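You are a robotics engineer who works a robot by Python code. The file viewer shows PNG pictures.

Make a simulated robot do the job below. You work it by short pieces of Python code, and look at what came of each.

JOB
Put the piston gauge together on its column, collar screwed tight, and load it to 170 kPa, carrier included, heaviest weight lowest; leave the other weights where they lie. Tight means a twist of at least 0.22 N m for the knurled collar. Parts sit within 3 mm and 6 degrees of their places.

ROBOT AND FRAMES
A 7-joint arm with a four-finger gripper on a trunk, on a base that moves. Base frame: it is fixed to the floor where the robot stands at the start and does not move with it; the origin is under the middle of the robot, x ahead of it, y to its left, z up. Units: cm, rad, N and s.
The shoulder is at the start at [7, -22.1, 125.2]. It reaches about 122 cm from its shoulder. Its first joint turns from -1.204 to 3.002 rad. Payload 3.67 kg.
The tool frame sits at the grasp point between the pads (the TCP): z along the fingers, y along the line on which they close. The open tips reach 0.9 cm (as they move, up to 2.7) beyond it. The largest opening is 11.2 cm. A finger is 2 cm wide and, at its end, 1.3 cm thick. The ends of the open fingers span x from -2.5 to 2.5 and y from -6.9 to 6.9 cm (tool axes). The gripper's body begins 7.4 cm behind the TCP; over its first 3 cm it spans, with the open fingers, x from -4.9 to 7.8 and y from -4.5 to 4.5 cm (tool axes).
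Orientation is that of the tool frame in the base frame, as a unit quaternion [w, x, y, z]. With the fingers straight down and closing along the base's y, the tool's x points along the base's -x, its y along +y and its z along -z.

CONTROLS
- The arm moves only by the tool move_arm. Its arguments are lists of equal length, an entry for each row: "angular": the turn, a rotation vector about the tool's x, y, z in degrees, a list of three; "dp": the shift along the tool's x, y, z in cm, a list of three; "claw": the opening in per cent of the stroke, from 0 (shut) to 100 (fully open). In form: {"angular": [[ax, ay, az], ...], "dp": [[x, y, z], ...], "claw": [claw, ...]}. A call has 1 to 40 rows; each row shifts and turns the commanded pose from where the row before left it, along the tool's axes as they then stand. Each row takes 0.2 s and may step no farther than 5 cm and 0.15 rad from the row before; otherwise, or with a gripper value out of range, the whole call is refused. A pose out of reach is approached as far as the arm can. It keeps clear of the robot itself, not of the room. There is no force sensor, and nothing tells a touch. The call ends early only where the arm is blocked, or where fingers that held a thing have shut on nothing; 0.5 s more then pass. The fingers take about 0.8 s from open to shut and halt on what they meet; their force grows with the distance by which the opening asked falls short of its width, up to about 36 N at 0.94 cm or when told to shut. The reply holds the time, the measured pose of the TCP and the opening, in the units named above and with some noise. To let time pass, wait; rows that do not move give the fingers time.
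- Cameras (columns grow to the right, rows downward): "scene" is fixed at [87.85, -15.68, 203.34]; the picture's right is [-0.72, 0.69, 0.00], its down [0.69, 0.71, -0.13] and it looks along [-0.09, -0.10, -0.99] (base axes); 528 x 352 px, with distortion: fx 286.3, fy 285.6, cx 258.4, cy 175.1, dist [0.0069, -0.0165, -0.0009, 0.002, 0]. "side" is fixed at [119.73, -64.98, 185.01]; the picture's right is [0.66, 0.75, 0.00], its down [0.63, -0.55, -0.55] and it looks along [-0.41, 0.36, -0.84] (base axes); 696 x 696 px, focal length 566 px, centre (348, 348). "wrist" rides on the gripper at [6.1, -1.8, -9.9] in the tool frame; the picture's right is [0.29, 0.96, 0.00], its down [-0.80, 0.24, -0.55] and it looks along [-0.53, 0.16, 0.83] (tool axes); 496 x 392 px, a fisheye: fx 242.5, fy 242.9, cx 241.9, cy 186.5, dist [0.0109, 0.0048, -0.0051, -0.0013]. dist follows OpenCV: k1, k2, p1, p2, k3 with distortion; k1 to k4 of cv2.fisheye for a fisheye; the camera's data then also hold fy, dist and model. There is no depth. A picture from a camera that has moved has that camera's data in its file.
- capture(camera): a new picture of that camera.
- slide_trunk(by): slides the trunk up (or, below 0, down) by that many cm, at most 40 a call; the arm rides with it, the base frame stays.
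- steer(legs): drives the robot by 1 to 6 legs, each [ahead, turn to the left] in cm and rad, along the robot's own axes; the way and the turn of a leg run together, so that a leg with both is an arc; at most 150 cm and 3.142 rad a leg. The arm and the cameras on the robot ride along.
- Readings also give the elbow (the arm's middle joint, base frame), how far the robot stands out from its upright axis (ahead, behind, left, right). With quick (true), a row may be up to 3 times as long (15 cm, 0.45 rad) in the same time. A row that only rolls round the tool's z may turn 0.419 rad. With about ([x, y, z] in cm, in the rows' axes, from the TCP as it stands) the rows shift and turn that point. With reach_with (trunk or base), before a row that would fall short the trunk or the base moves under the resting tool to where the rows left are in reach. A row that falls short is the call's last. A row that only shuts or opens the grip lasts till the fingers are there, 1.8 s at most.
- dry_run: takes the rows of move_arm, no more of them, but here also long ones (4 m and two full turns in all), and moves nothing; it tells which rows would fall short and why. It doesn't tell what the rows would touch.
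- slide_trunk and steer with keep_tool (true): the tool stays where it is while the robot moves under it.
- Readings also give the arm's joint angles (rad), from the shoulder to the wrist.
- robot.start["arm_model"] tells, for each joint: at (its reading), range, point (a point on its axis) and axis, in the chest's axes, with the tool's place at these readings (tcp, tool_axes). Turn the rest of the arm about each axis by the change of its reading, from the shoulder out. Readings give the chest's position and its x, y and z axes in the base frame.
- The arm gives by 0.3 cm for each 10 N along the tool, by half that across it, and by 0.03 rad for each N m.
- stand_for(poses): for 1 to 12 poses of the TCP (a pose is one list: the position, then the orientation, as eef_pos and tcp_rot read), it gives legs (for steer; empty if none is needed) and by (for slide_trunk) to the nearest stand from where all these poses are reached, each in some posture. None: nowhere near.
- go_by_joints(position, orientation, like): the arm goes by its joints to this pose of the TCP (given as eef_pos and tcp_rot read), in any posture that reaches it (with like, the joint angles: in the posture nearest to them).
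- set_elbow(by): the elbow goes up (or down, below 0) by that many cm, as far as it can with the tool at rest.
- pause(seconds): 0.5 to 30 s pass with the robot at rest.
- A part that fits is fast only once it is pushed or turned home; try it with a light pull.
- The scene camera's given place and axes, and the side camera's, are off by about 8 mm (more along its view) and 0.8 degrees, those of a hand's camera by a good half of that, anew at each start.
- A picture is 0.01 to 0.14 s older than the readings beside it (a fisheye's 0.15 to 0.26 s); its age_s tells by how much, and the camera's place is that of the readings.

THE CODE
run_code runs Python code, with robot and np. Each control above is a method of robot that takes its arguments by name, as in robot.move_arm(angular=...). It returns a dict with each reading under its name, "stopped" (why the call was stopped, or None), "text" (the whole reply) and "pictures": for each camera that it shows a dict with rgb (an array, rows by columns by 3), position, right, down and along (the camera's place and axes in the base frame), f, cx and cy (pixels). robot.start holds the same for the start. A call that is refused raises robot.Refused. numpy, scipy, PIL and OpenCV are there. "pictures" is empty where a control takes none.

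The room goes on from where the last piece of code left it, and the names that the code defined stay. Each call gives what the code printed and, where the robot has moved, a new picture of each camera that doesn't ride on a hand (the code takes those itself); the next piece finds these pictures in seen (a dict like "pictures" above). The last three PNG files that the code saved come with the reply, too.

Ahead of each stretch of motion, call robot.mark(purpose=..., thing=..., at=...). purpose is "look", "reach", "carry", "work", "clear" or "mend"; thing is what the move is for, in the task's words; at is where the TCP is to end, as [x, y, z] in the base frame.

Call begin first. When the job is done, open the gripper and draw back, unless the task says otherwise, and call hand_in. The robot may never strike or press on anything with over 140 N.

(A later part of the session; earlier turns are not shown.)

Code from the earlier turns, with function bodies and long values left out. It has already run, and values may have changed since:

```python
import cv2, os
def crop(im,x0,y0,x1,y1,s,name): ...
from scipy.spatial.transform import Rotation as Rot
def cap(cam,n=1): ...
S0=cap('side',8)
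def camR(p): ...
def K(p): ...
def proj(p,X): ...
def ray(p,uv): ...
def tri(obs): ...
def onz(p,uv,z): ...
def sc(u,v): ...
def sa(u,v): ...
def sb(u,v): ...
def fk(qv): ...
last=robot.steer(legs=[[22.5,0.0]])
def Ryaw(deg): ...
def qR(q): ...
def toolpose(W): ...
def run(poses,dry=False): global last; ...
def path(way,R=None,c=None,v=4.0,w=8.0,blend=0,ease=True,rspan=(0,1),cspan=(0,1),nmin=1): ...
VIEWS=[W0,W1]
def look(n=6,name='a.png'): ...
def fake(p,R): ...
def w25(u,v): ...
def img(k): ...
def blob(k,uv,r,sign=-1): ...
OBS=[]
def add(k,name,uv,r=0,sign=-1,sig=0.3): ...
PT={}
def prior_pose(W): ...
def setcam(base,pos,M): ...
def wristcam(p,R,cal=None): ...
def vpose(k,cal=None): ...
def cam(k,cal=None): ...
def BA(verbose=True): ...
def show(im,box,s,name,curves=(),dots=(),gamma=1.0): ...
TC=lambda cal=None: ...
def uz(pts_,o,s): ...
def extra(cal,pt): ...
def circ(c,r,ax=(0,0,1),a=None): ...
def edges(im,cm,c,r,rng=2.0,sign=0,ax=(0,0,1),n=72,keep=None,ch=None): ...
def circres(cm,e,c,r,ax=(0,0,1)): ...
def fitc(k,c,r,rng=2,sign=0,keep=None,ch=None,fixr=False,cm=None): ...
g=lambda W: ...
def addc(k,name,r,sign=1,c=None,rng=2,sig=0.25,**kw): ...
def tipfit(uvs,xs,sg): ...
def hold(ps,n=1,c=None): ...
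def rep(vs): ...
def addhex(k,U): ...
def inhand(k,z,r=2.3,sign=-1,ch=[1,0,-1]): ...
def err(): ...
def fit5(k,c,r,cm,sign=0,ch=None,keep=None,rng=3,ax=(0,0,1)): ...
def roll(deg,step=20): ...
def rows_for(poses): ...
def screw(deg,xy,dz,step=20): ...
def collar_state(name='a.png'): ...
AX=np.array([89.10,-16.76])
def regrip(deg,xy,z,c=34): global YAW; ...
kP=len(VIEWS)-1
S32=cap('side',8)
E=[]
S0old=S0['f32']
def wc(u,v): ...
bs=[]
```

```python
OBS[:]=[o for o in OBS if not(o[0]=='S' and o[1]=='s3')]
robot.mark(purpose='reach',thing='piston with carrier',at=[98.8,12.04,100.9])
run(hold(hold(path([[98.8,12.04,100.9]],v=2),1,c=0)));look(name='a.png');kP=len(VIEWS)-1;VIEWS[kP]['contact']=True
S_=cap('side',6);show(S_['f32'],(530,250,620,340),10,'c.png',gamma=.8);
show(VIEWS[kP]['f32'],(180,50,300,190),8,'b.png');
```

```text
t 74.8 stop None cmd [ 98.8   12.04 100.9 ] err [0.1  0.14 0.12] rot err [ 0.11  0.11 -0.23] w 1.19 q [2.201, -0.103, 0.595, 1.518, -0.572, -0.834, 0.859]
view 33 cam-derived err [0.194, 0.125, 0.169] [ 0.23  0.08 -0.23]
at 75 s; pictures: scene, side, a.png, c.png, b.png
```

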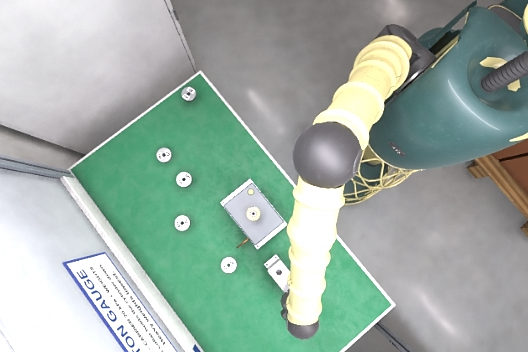

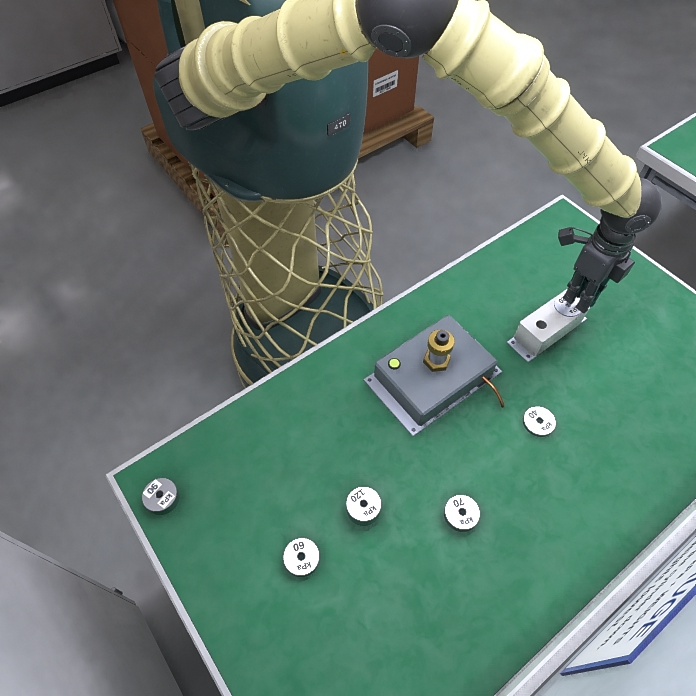

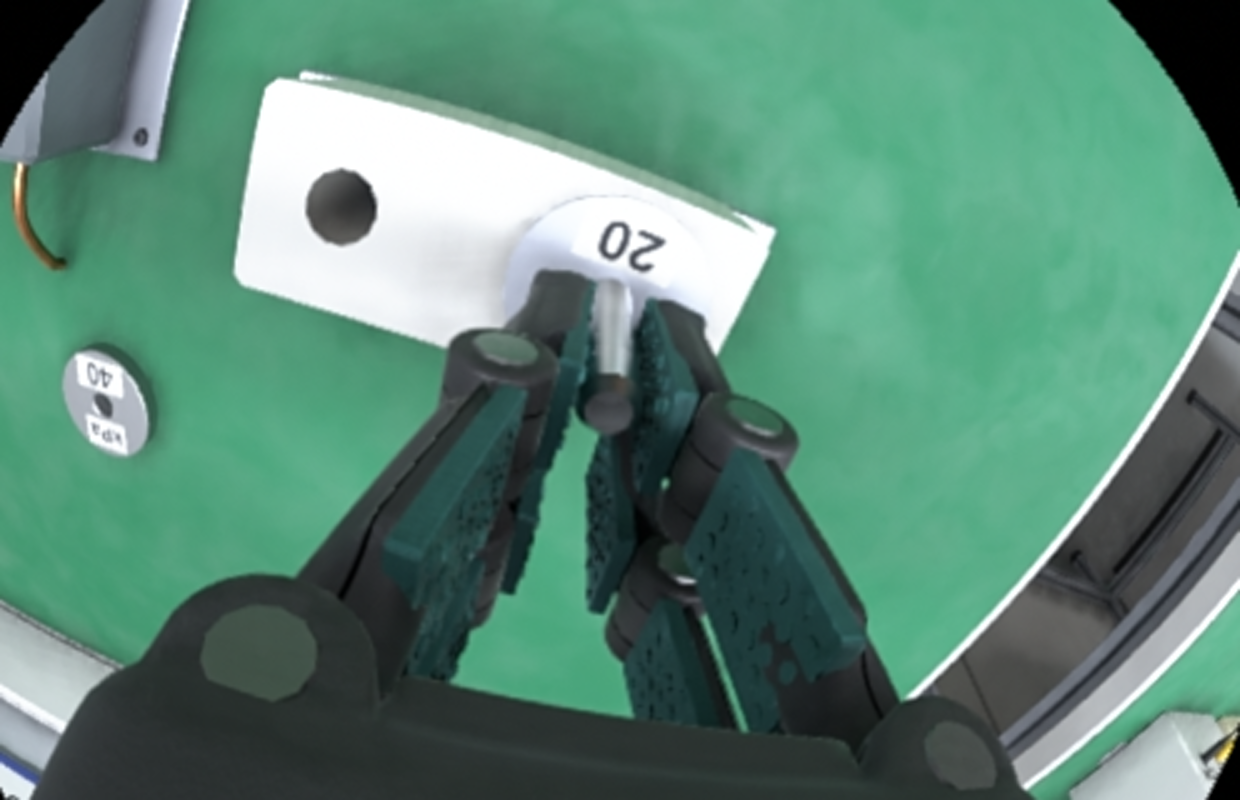

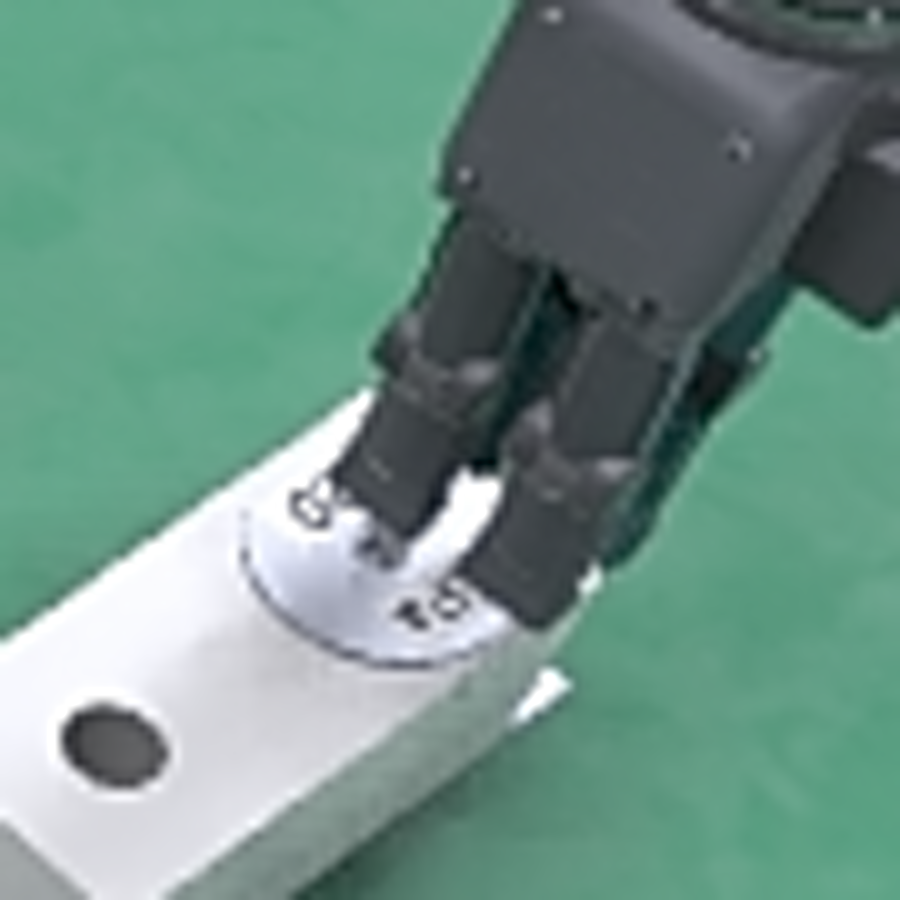

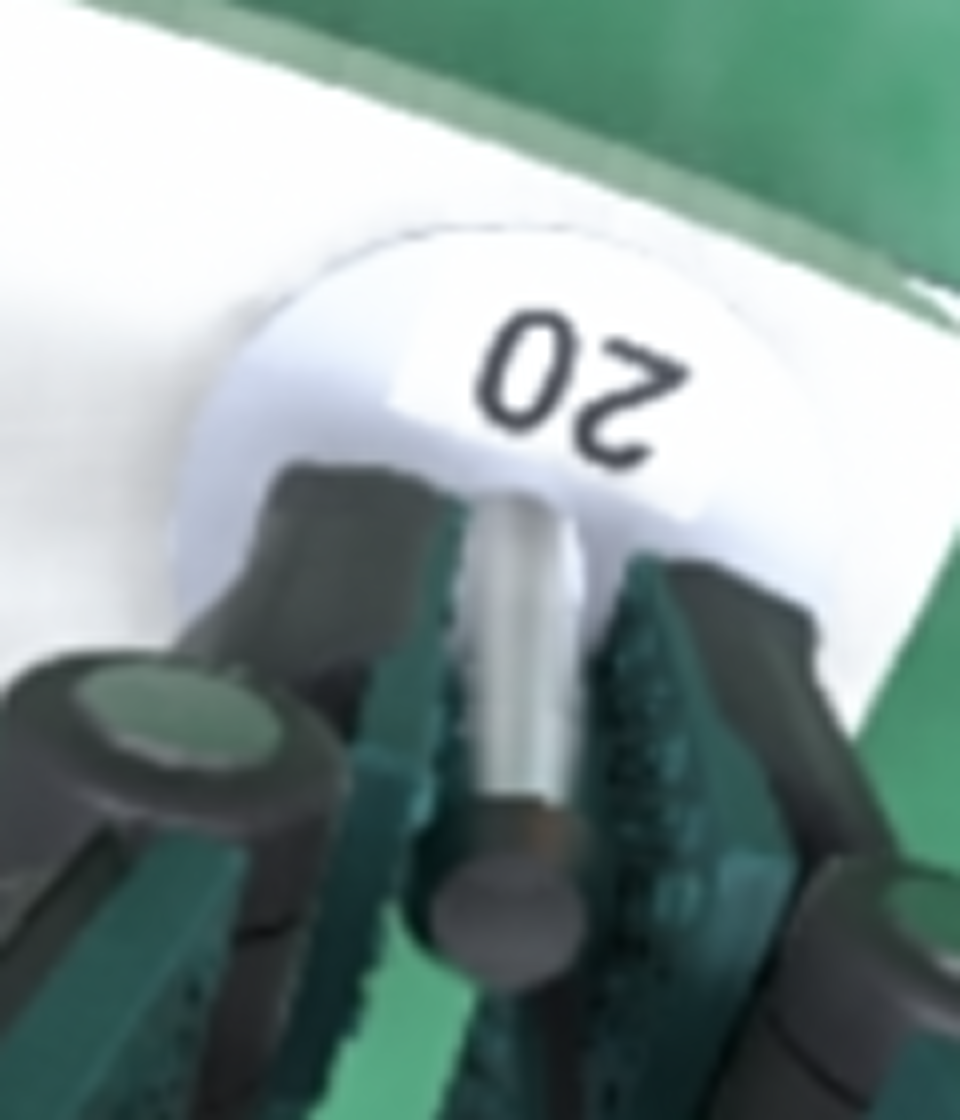

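```python
addc(33,'rh',1.03,sign=1,rng=4);addc(33,'w40',2.87,sign=-1,ch=[1,0,1],rng=3)
robot.mark(purpose='carry',thing='piston with carrier',at=[90.5,-16.85,109.7])
run(hold(path([[98.8,12.02,116],[90.47,-16.87,116]],v=3.5,blend=7),2));look(name='a.png');kP=len(VIEWS)-1;VIEWS[kP]['contact']=True
S34=cap('side',8);show(S34['f32'],(415,290,485,375),12,'c.png',gamma=.8);
show(VIEWS[kP]['f32'],(180,50,300,190),8,'b.png');
```

```text
33 rh [96.9   4.68 95.47] 1.036 0.15 72
33 w40 [108.97  -9.16  90.86] 2.856 0.26 71
t 78.9 stop None cmd [ 90.47 -16.87 116.  ] err [-0.07  0.1  -0.1 ] rot err [ 0.    0.   -0.23] w 1.19 q [2.585, 0.375, 0.438, 1.941, -0.691, -0.918, 0.681]
view 34 cam-derived err [-0.129, -0.126, -0.015] [ 0.03  0.15 -0.2 ]
at 79 s; pictures: scene, side, a.png, c.png, b.png
```

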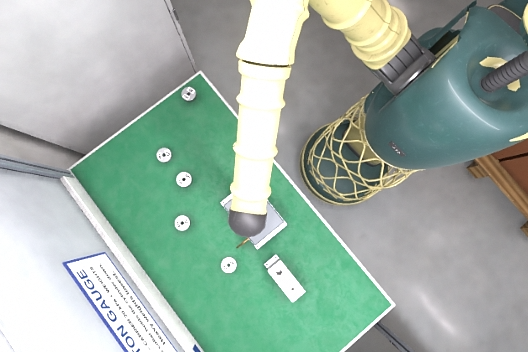

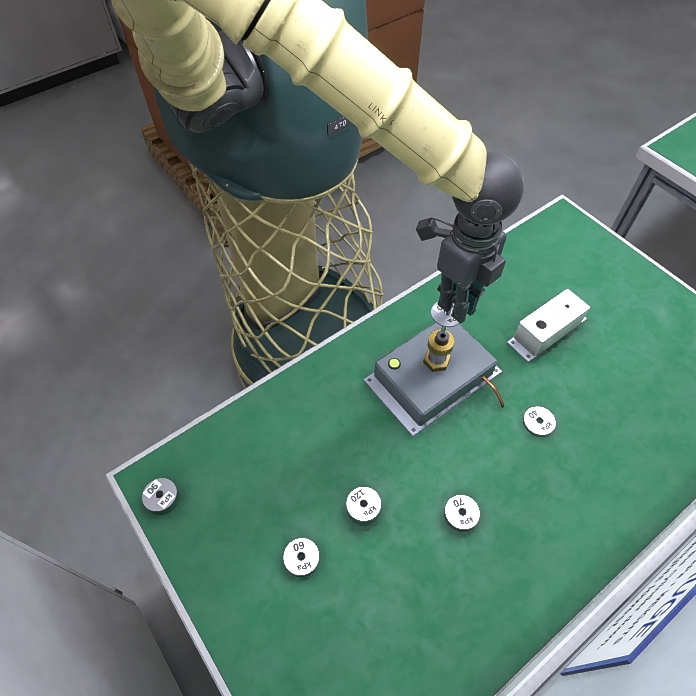

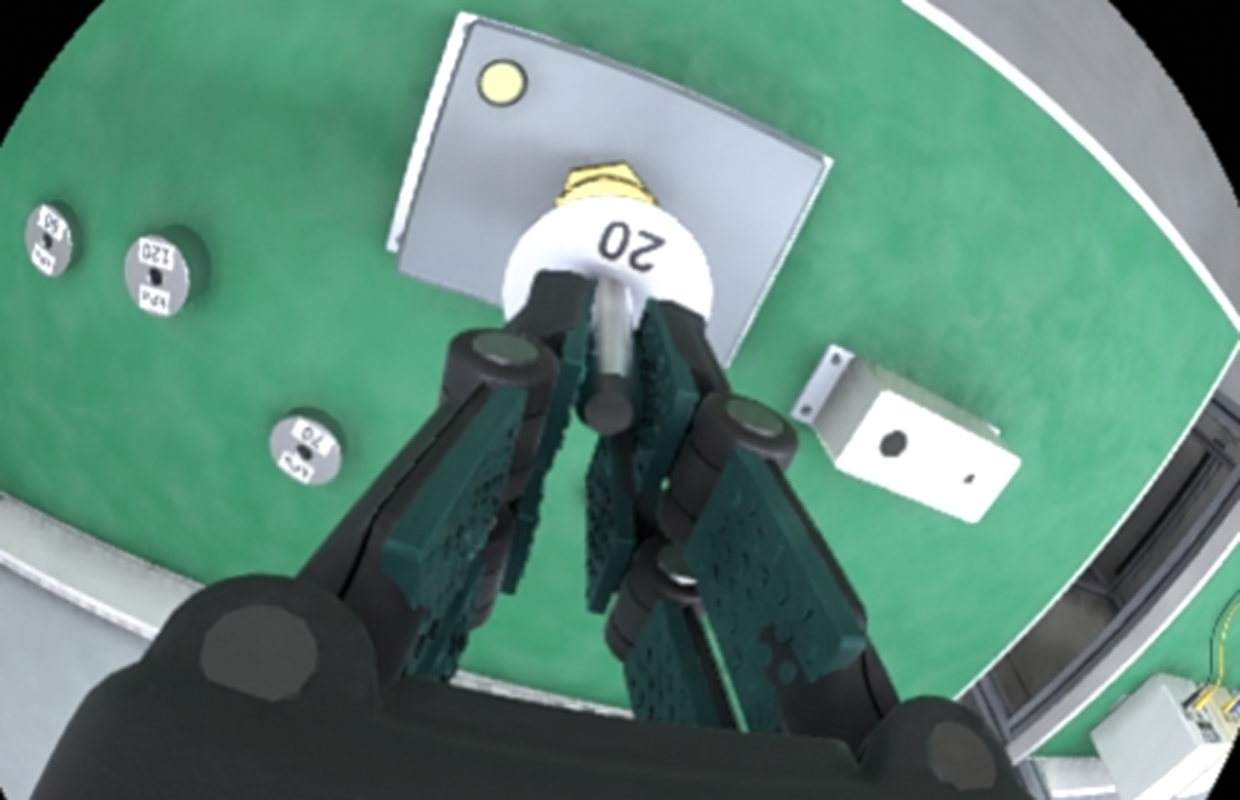

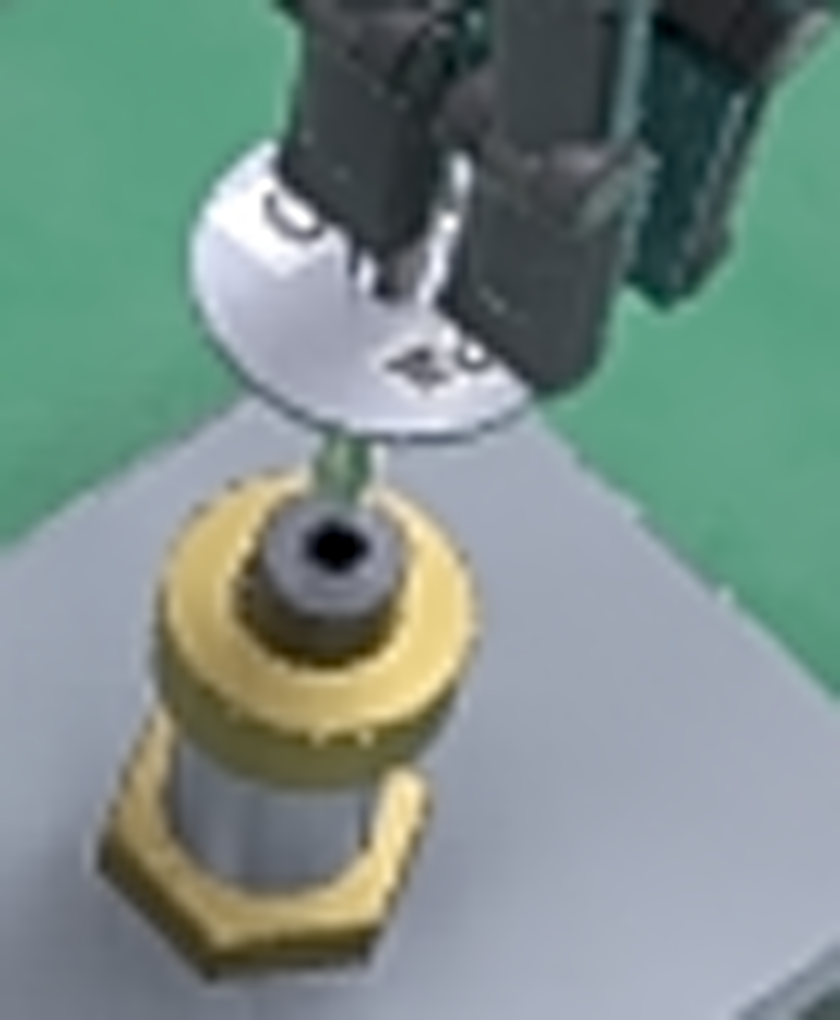

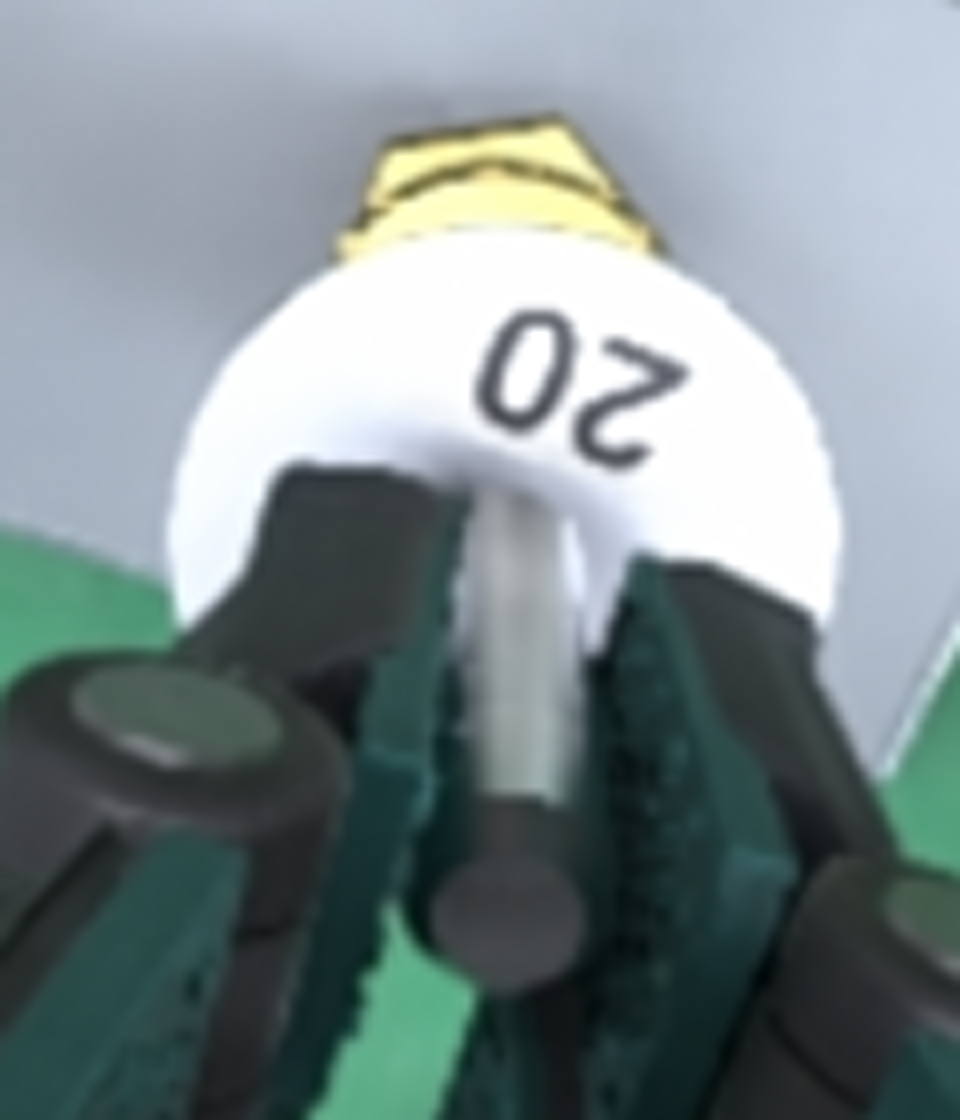

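```python
def landmarks(k,names):
    for n in names:
        if n=='lvl': addc(k,n,.93,sign=-1,rng=3)
        elif n=='rh': addc(k,n,1.03,sign=1,rng=3)
        elif n[0]=='w': addc(k,n,2.88,sign=-1,ch=[1,0,1],rng=3,sig=.3)
        else: add(k,n,proj(cam(k),PT[n])[0],3.6)
for k in ['S',1]: addc(k,'w70',2.89,sign=-1,ch=[1,0,1],rng=2)
landmarks(34,['lvl','rh','w70','w120','w60','rs1','rs2'])
BA(False);rep([31,32,33,34]);print([(o[1],proj(cam(34),PT[o[1]])[0]-o[2]) for o in OBS if o[0]==34]);print(PT['bore'],PT['col'],PT['stem'],PT['rh'])
z33=vpose(33)[0][2];p,R=vpose(34)
top=onz(TC(),uz((509,920),(180,50),8),z33-PT['stem'][2])[0];print('top',top,fitc(34,top,.38,sign=-1,ch=[1,0,0],cm=TC()))
d=fitc(34,[1.45,0,z33-95.85],2.85,sign=-1,rng=3,cm=TC(),keep=lambda u,n:(u[:,1]<124)&(abs(u[:,0]-243)>20));print('disc',d,p+R@d[0],'top',p+R@top)
VIEWS.append(S34);dS=fitc(len(VIEWS)-1,p+R@d[0],2.85,sign=-1,rng=2,cm=cam('S'),keep=lambda u,n:((n[:,0]<-.6)|(n[:,1]>.85))|((n[:,0]<0)&(n[:,1]>0)));VIEWS.pop();print('side',dS)
D=p+R@d[0];b=PT['bore']
cv=[circ(D,2.85),circ(D-[0,0,5.2],.38),circ(b,.45),np.array([b,b+[0,0,7]]),circ([b[0],b[1],102.45],2.3)]
show(S34['f32'],(425,295,465,355),20,'c.png',[proj(cam('S'),x) for x in cv],gamma=.8);
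show(VIEWS[34]['f32'],(180,50,300,190),8,'b.png',[proj(cam(34),x) for x in cv]);
```

```text
S w70 [111.15 -32.97  91.55] 2.906 0.09 72
1 w70 [111.17 -32.97  91.55] 2.944 0.17 71
34 lvl [ 84.29 -23.27  95.95] 0.948 0.11 72
34 rh [96.82  4.49 95.47] 0.975 0.12 72
34 w70 [110.98 -32.98  91.55] 2.887 0.21 72
34 w120 [ 99.36 -44.67  92.8 ] 2.891 0.21 67
34 w60 [ 98.63 -57.59  91.29] 2.856 0.28 70
cost 42.720406506953424 n 190 wrist [-0.11  0.34  0.02] [-0.22  0.06 -0.05] sd [0.02 0.02 0.03] [0.05 0.06 0.05]
31 [-0.02  0.06  0.04] pose [ 89.2  -16.64 103.77] vs cmd [0.1  0.12 0.02] [-0.06  0.18 -0.08]
32 [ 0.01  0.04 -0.02] pose [ 99.23  12.05 106.24] vs cmd [0.28 0.05 0.24] [ 0.24  0.   -0.23]
33 [-0.02 -0.07  0.05] pose [ 98.93  12.1  101.1 ] vs cmd [0.13 0.06 0.2 ] [ 0.12  0.08 -0.23]
34 [ 0.03 -0.    0.04] pose [ 90.4  -16.89 115.98] vs cmd [-0.07 -0.02 -0.02] [ 0.02  0.03 -0.2 ]
[('lvl', array([-0.11, -0.09])), ('rh', array([-0.02, -0.03])), ('w70', array([0.03, 0.16])), ('w120', array([ 0.13, -0.1 ])), ('w60', array([-0.08,  0.1 ])), ('rs1', array([0.03, 0.12])), ('rs2', array([0.05, 0.2 ]))]
[ 89.11 -16.8  103.93] [ 89.16 -16.82 101.7 ] [ 97.5   12.1  101.93] [96.9   4.57 95.43]
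top [ 1.32  0.01 -0.84] (array([ 1.3 ,  0.  , -0.84]), np.float64(0.414), 0.11, 50)
disc (array([1.36, 0.01, 5.25]), np.float64(2.729), 0.13, 27) [ 89.04 -16.87 110.73] top [ 89.08 -16.87 116.82]
side (array([ 89.05, -16.9 , 110.73]), np.float64(2.709), 0.1, 35)
at 79 s; pictures: c.png, b.png
```

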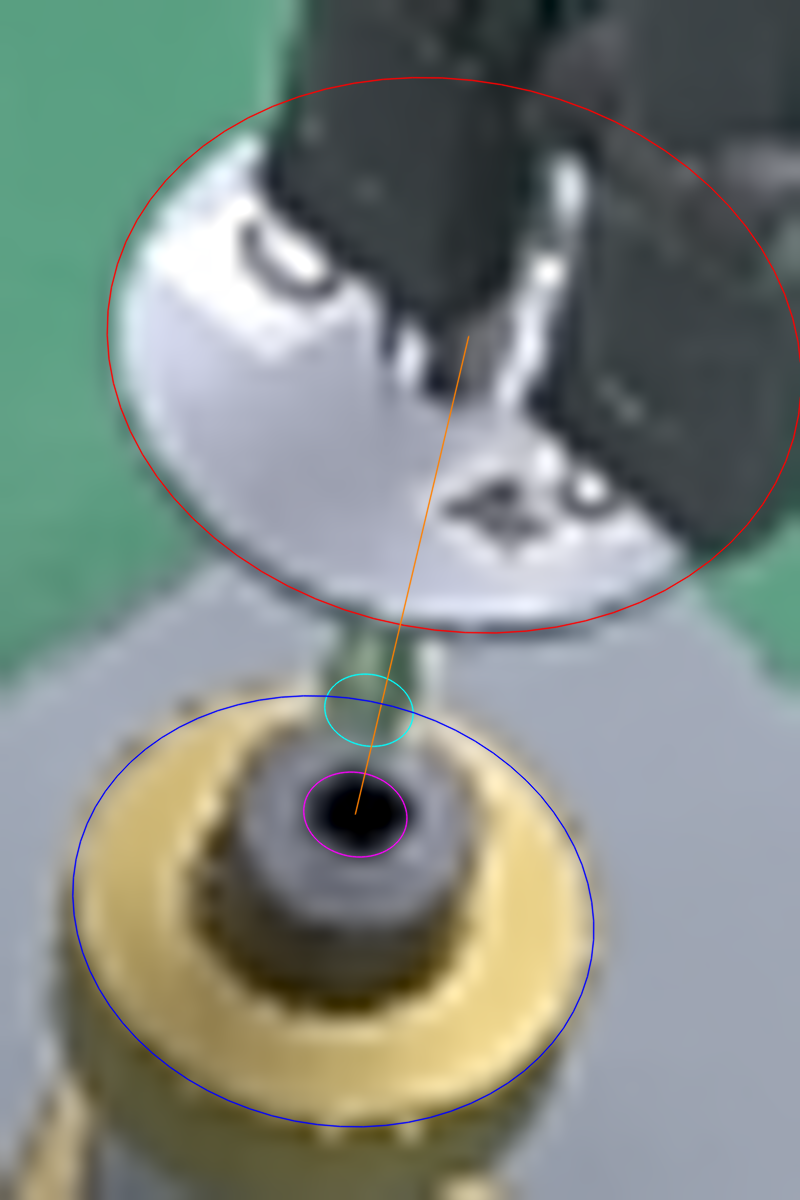

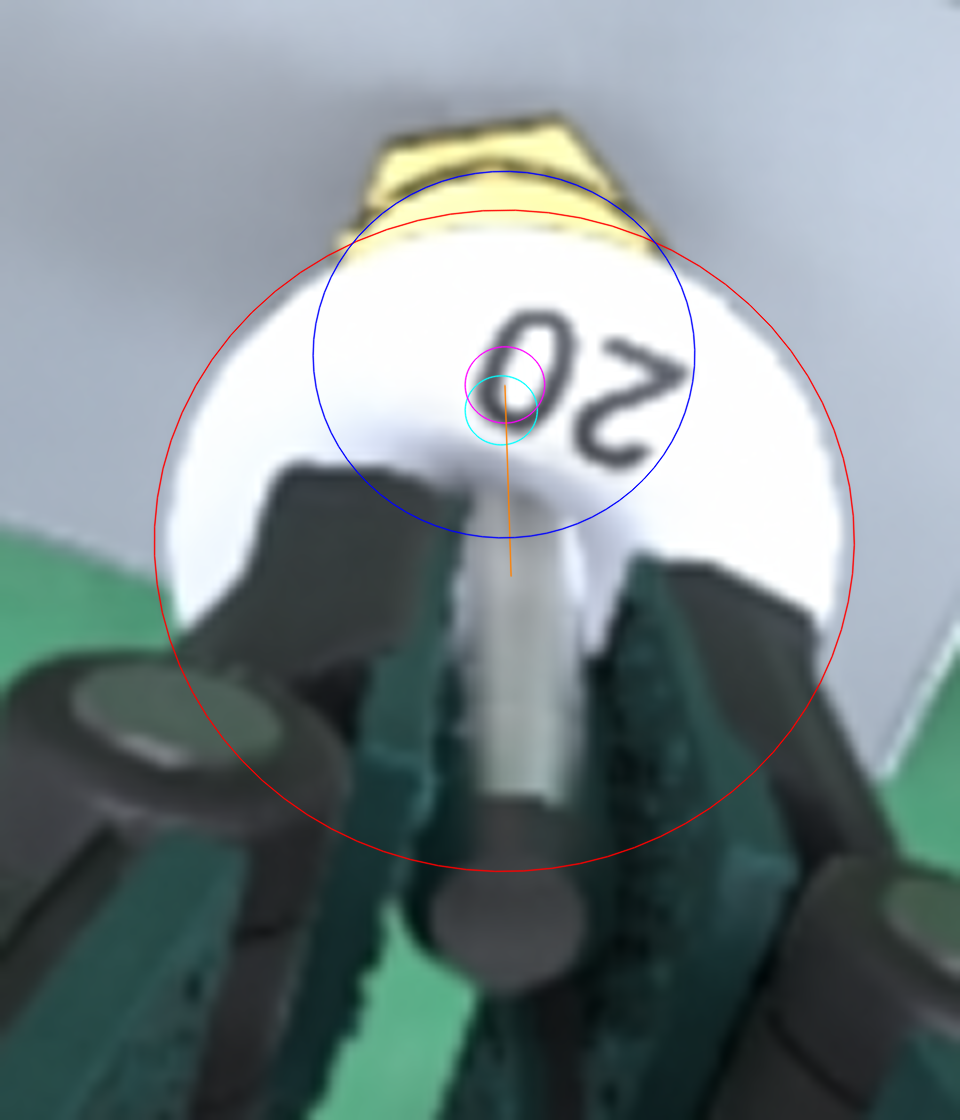

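```python
PX=np.array([90.56,-16.80])
robot.mark(purpose='carry',thing='piston with carrier',at=[*PX,109.8])
def pist():
    look(name='a.png');k=len(VIEWS)-1;VIEWS[k]['contact']=True
    g=lambda W:W['f32'][84:112,235:270].mean(2)
    sh=cv2.phaseCorrelate(g(VIEWS[34]),g(VIEWS[k]))[0];print('err',*err(),'label shift',sh);return np.hypot(*sh)
run(hold(path([[*PX,115.3],[*PX,113.95]],v=.6,blend=.3)));s_=pist()
if s_<0.7 and err()[0][2]<0.2:
    run(hold(path([[*PX,111.6]],v=1.0)));s_=pist()
    if s_<0.7 and err()[0][2]<0.2:
        run(hold(path([[*PX,110.0]],v=.6)));s_=pist()
S_=cap('side',8);show(S_['f32'],(410,300,480,380),12,'c.png',gamma=.8);
```

```text
t 80.2 stop None cmd [ 90.56 -16.8  113.95] err [ 0.03 -0.12 -0.08] rot err [ 0.11 -0.   -0.23] w 1.19 q [2.559, 0.365, 0.426, 1.946, -0.7, -0.88, 0.686]
view 35 cam-derived err [-0.052, -0.117, -0.015] [ 0.09  0.16 -0.21]
err [-0.01 -0.12 -0.05] [ 0.1   0.08 -0.22] label shift (0.011414059566192236, -0.12163811966965632)
t 81.4 stop None cmd [ 90.56 -16.8  111.6 ] err [ 0.1  -0.07 -0.04] rot err [ 0.11 -0.   -0.23] w 1.19 q [2.529, 0.36, 0.419, 1.953, -0.724, -0.845, 0.702]
view 36 cam-derived err [-0.029, -0.089, 0.078] [ 0.16  0.16 -0.25]
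err [ 0.04 -0.08  0.02] [ 0.13  0.08 -0.24] label shift (0.02158288137711395, -0.46456868473493707)
t 82.6 stop None cmd [ 90.56 -16.8  110.  ] err [ 0.08 -0.11  0.03] rot err [ 0.11  0.34 -0.11] w 1.19 q [2.508, 0.351, 0.408, 1.958, -0.731, -0.815, 0.707]
view 37 cam-derived err [-0.044, -0.015, -0.044] [ 0.21  0.29 -0.2 ]
err [ 0.02 -0.06 -0.01] [ 0.16  0.32 -0.16] label shift (-0.09786941858963161, -0.3146041915366169)
at 83 s; pictures: scene, side, a.png, c.png
```

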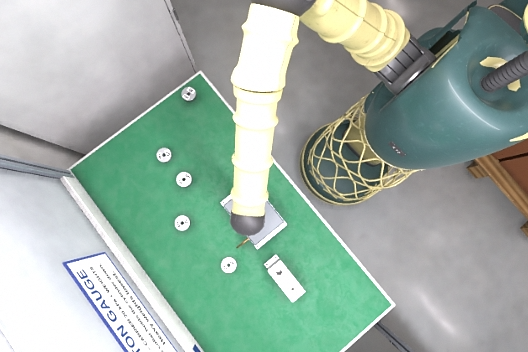

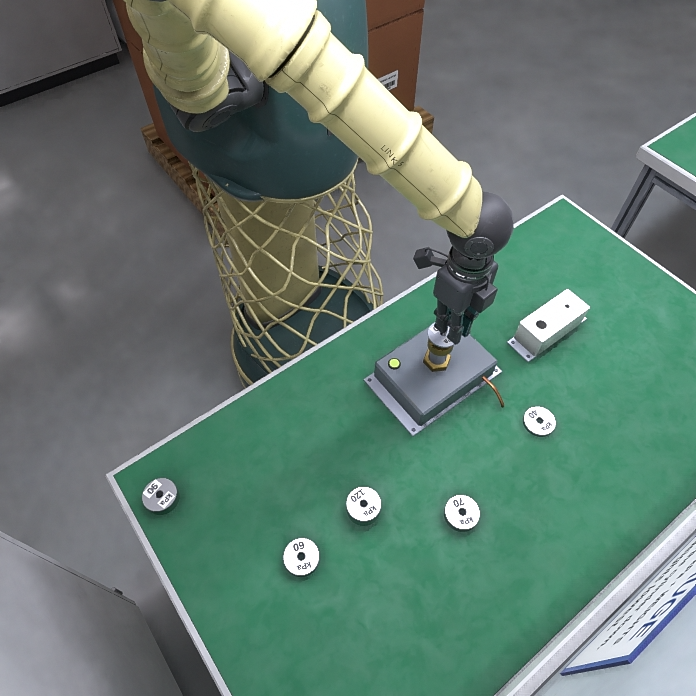

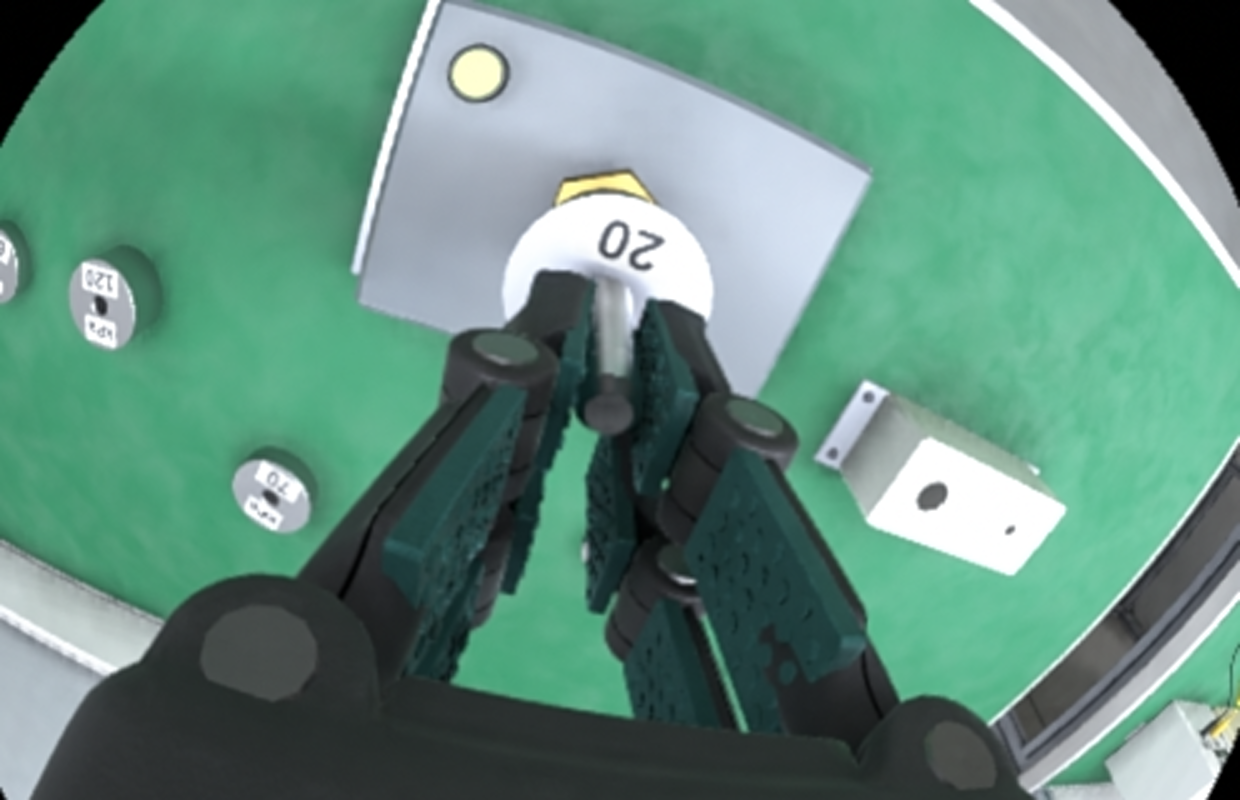

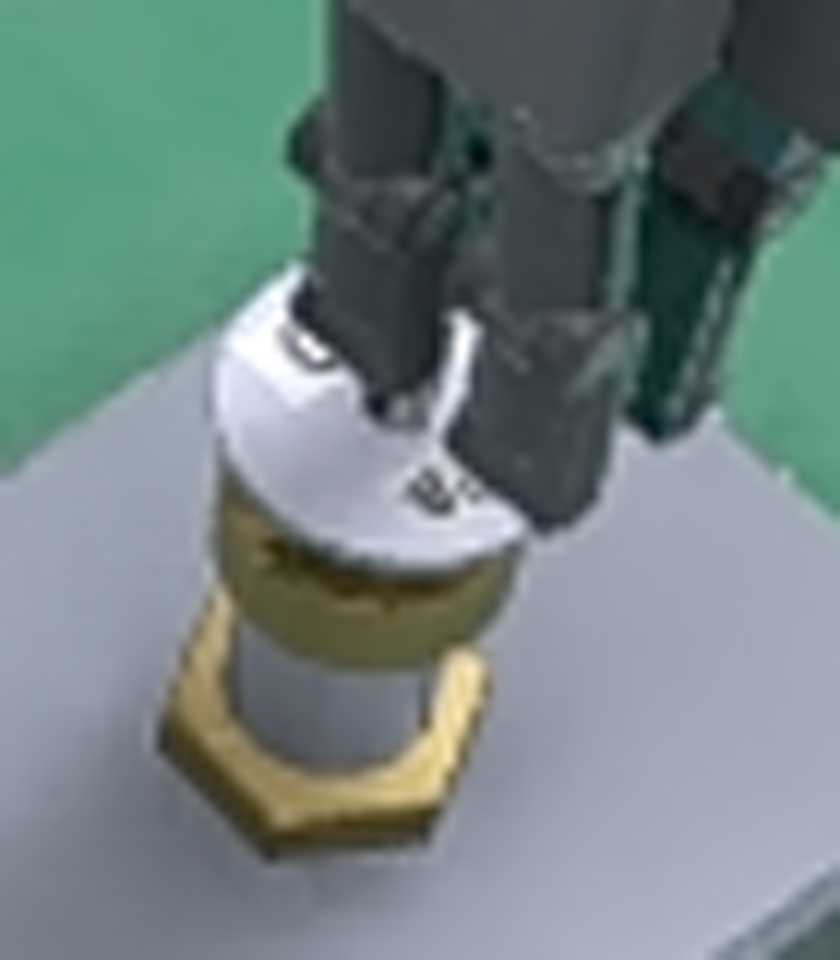

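```python
run(hold(path([[PX[0]-.03,PX[1],109.5]],v=.3)));pist()
if err()[0][2]>0.08:
    robot.mark(purpose='clear',thing='piston with carrier',at=[*PX,115])
    run(hold([],1,c=32))
for k,u in [(0,(398,153)),(0,(352,370)),(1,(422,45))]: print(onz(cam(k),w25(*u),0))
print(onz(cam('C'),[[197,72],[80,160]],0))
```

```text
t 83.2 stop None cmd [ 90.53 -16.8  109.5 ] err [0.07 0.1  0.13] rot err [-0.11  0.   -0.11] w 1.19 q [2.506, 0.344, 0.405, 1.962, -0.737, -0.805, 0.712]
view 38 cam-derived err [-0.148, 0.089, 0.241] [ 0.1   0.02 -0.18]
err [-0.04  0.09  0.19] [-0.01  0.01 -0.14] label shift (-0.319732758840086, -0.023071760111545103)
t 84.0 stop None cmd [ 90.53 -16.8  109.5 ] err [ 0.01  0.05 -0.11] rot err [-0.11  0.   -0.  ] w 3.61 q [2.505, 0.344, 0.403, 1.963, -0.737, -0.801, 0.712]
[[ 58.69 -97.31  -0.  ]]
[[ 111.43 -100.49   -0.  ]]
[[ 57.43 -97.52  -0.  ]]
[[  48.18 -122.6     0.  ]
 [ 153.6  -131.05    0.  ]]
at 84 s; pictures: scene, side, a.png
```

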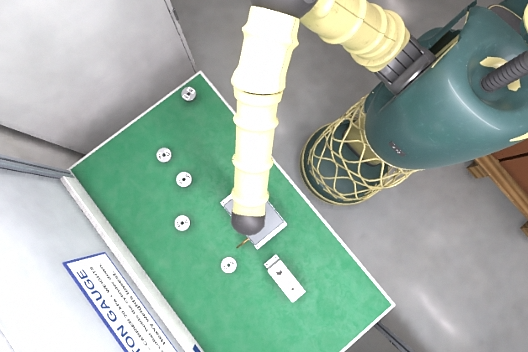

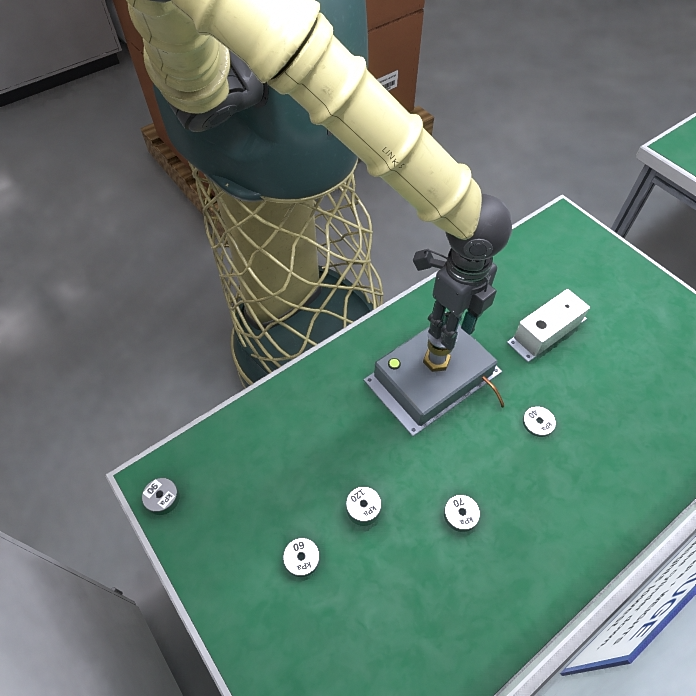

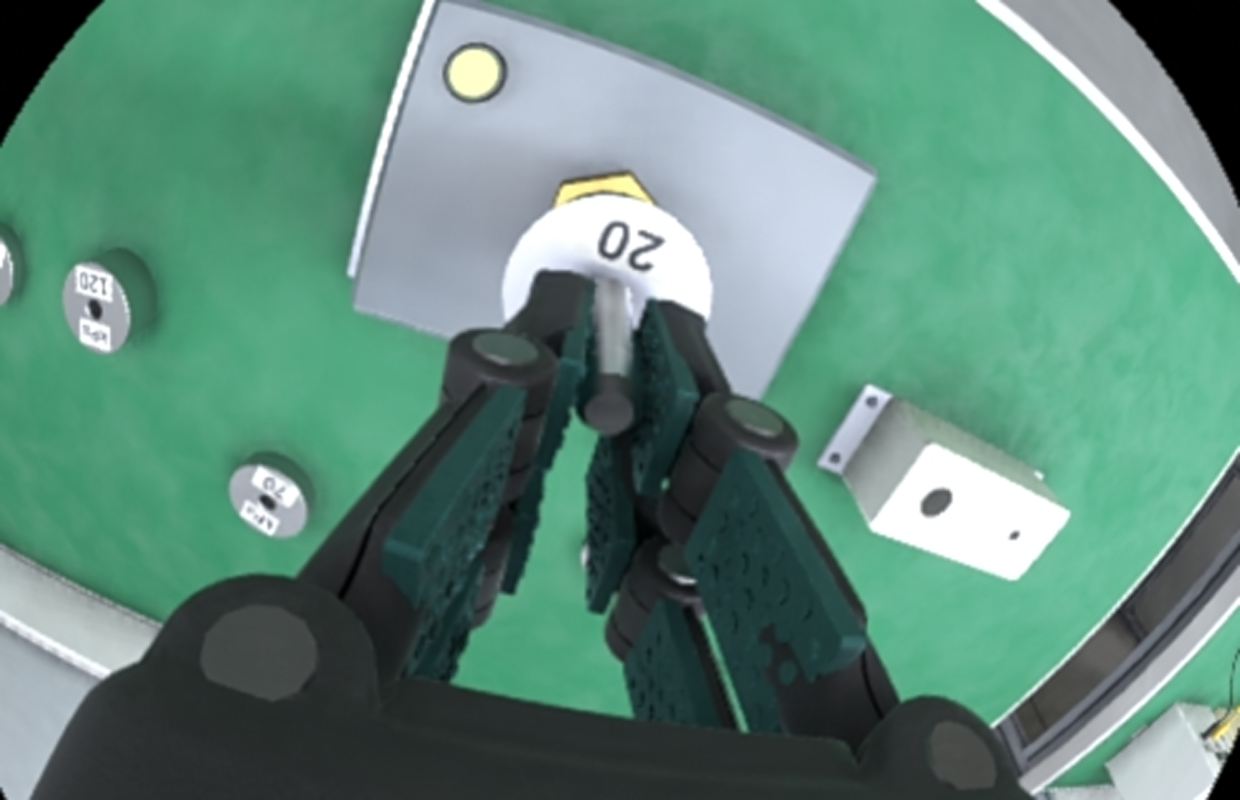

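```python
look(name='b.png');VIEWS[-1]['contact']=True;print(last['elbow'])
robot.mark(purpose='reach',thing='90 kPa weight',at=[75,-69.4,92.8])
run(hold(path([[90.5,-16.8,117.5],[75,-66,105],[75,-69.4,97.5]],c=72,v=4.7,blend=4,cspan=(.05,.6))));look(name='a.png');k9=len(VIEWS)-1;VIEWS[-1]['contact']=True;print(last['elbow'])
S40=cap('side',8);show(S40['f32'],(410,300,480,380),12,'c.png',gamma=.8);
addc(k9,'w90',2.88,sign=-1,ch=[1,0,1],rng=4,sig=.2);landmarks(39,['lvl','rh','w70','w120','rs1','rs2'])
BA(False);rep([39,k9]);print(PT['w90'],fitc(k9,PT['w90'],2.88,sign=-1,ch=[1,0,1]),fitc(k9,PT['w90'],.65,sign=1))
```

```text
view 39 cam-derived err [-0.108, -0.042, -0.097] [ 0.05  0.08 -0.19]
[61.4, -38.74, 163.11]
t 89.1 stop None cmd [ 75.  -69.4  97.5] err [-0.09  0.05 -0.04] rot err [-0.11 -0.11 -0.  ] w 8.06 q [2.777, 0.819, -0.492, 1.862, -0.794, -0.653, -0.164]
view 40 cam-derived err [-0.039, 0.023, 0.006] [-0.15 -0.11 -0.1 ]
[44.55, -61.57, 156.03]
40 w90 [ 75.14 -69.35  92.  ] 2.914 0.18 71
39 lvl [ 84.26 -23.3   95.93] 0.935 0.16 72
39 rh [96.82  4.69 95.43] 0.986 0.12 72
39 w70 [111.11 -32.98  91.55] 2.909 0.23 53
39 w120 [ 99.42 -44.71  92.8 ] 2.9 0.28 68
moved 39 rs2 [-0.28 -1.07]
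cost 51.01345632061653 n 204 wrist [-0.11  0.34  0.03] [-0.22  0.05 -0.06] sd [0.02 0.02 0.03] [0.05 0.06 0.05]
39 [ 0.07 -0.01 -0.02] pose [ 90.55 -16.8  109.37] vs cmd [ 0.02 -0.   -0.13] [-0.02  0.01 -0.15]
40 [-0.05 -0.02 -0.02] pose [ 74.88 -69.38  97.46] vs cmd [-0.12  0.02 -0.04] [-0.14 -0.1  -0.05]
[ 75.05 -69.38  92.07] (array([ 75.06, -69.38,  92.07]), np.float64(2.896), 0.22, 71) (array([ 75.02, -69.37,  92.07]), np.float64(0.64), 0.23, 68)
at 89 s; pictures: scene, side, b.png, a.png, c.png
```

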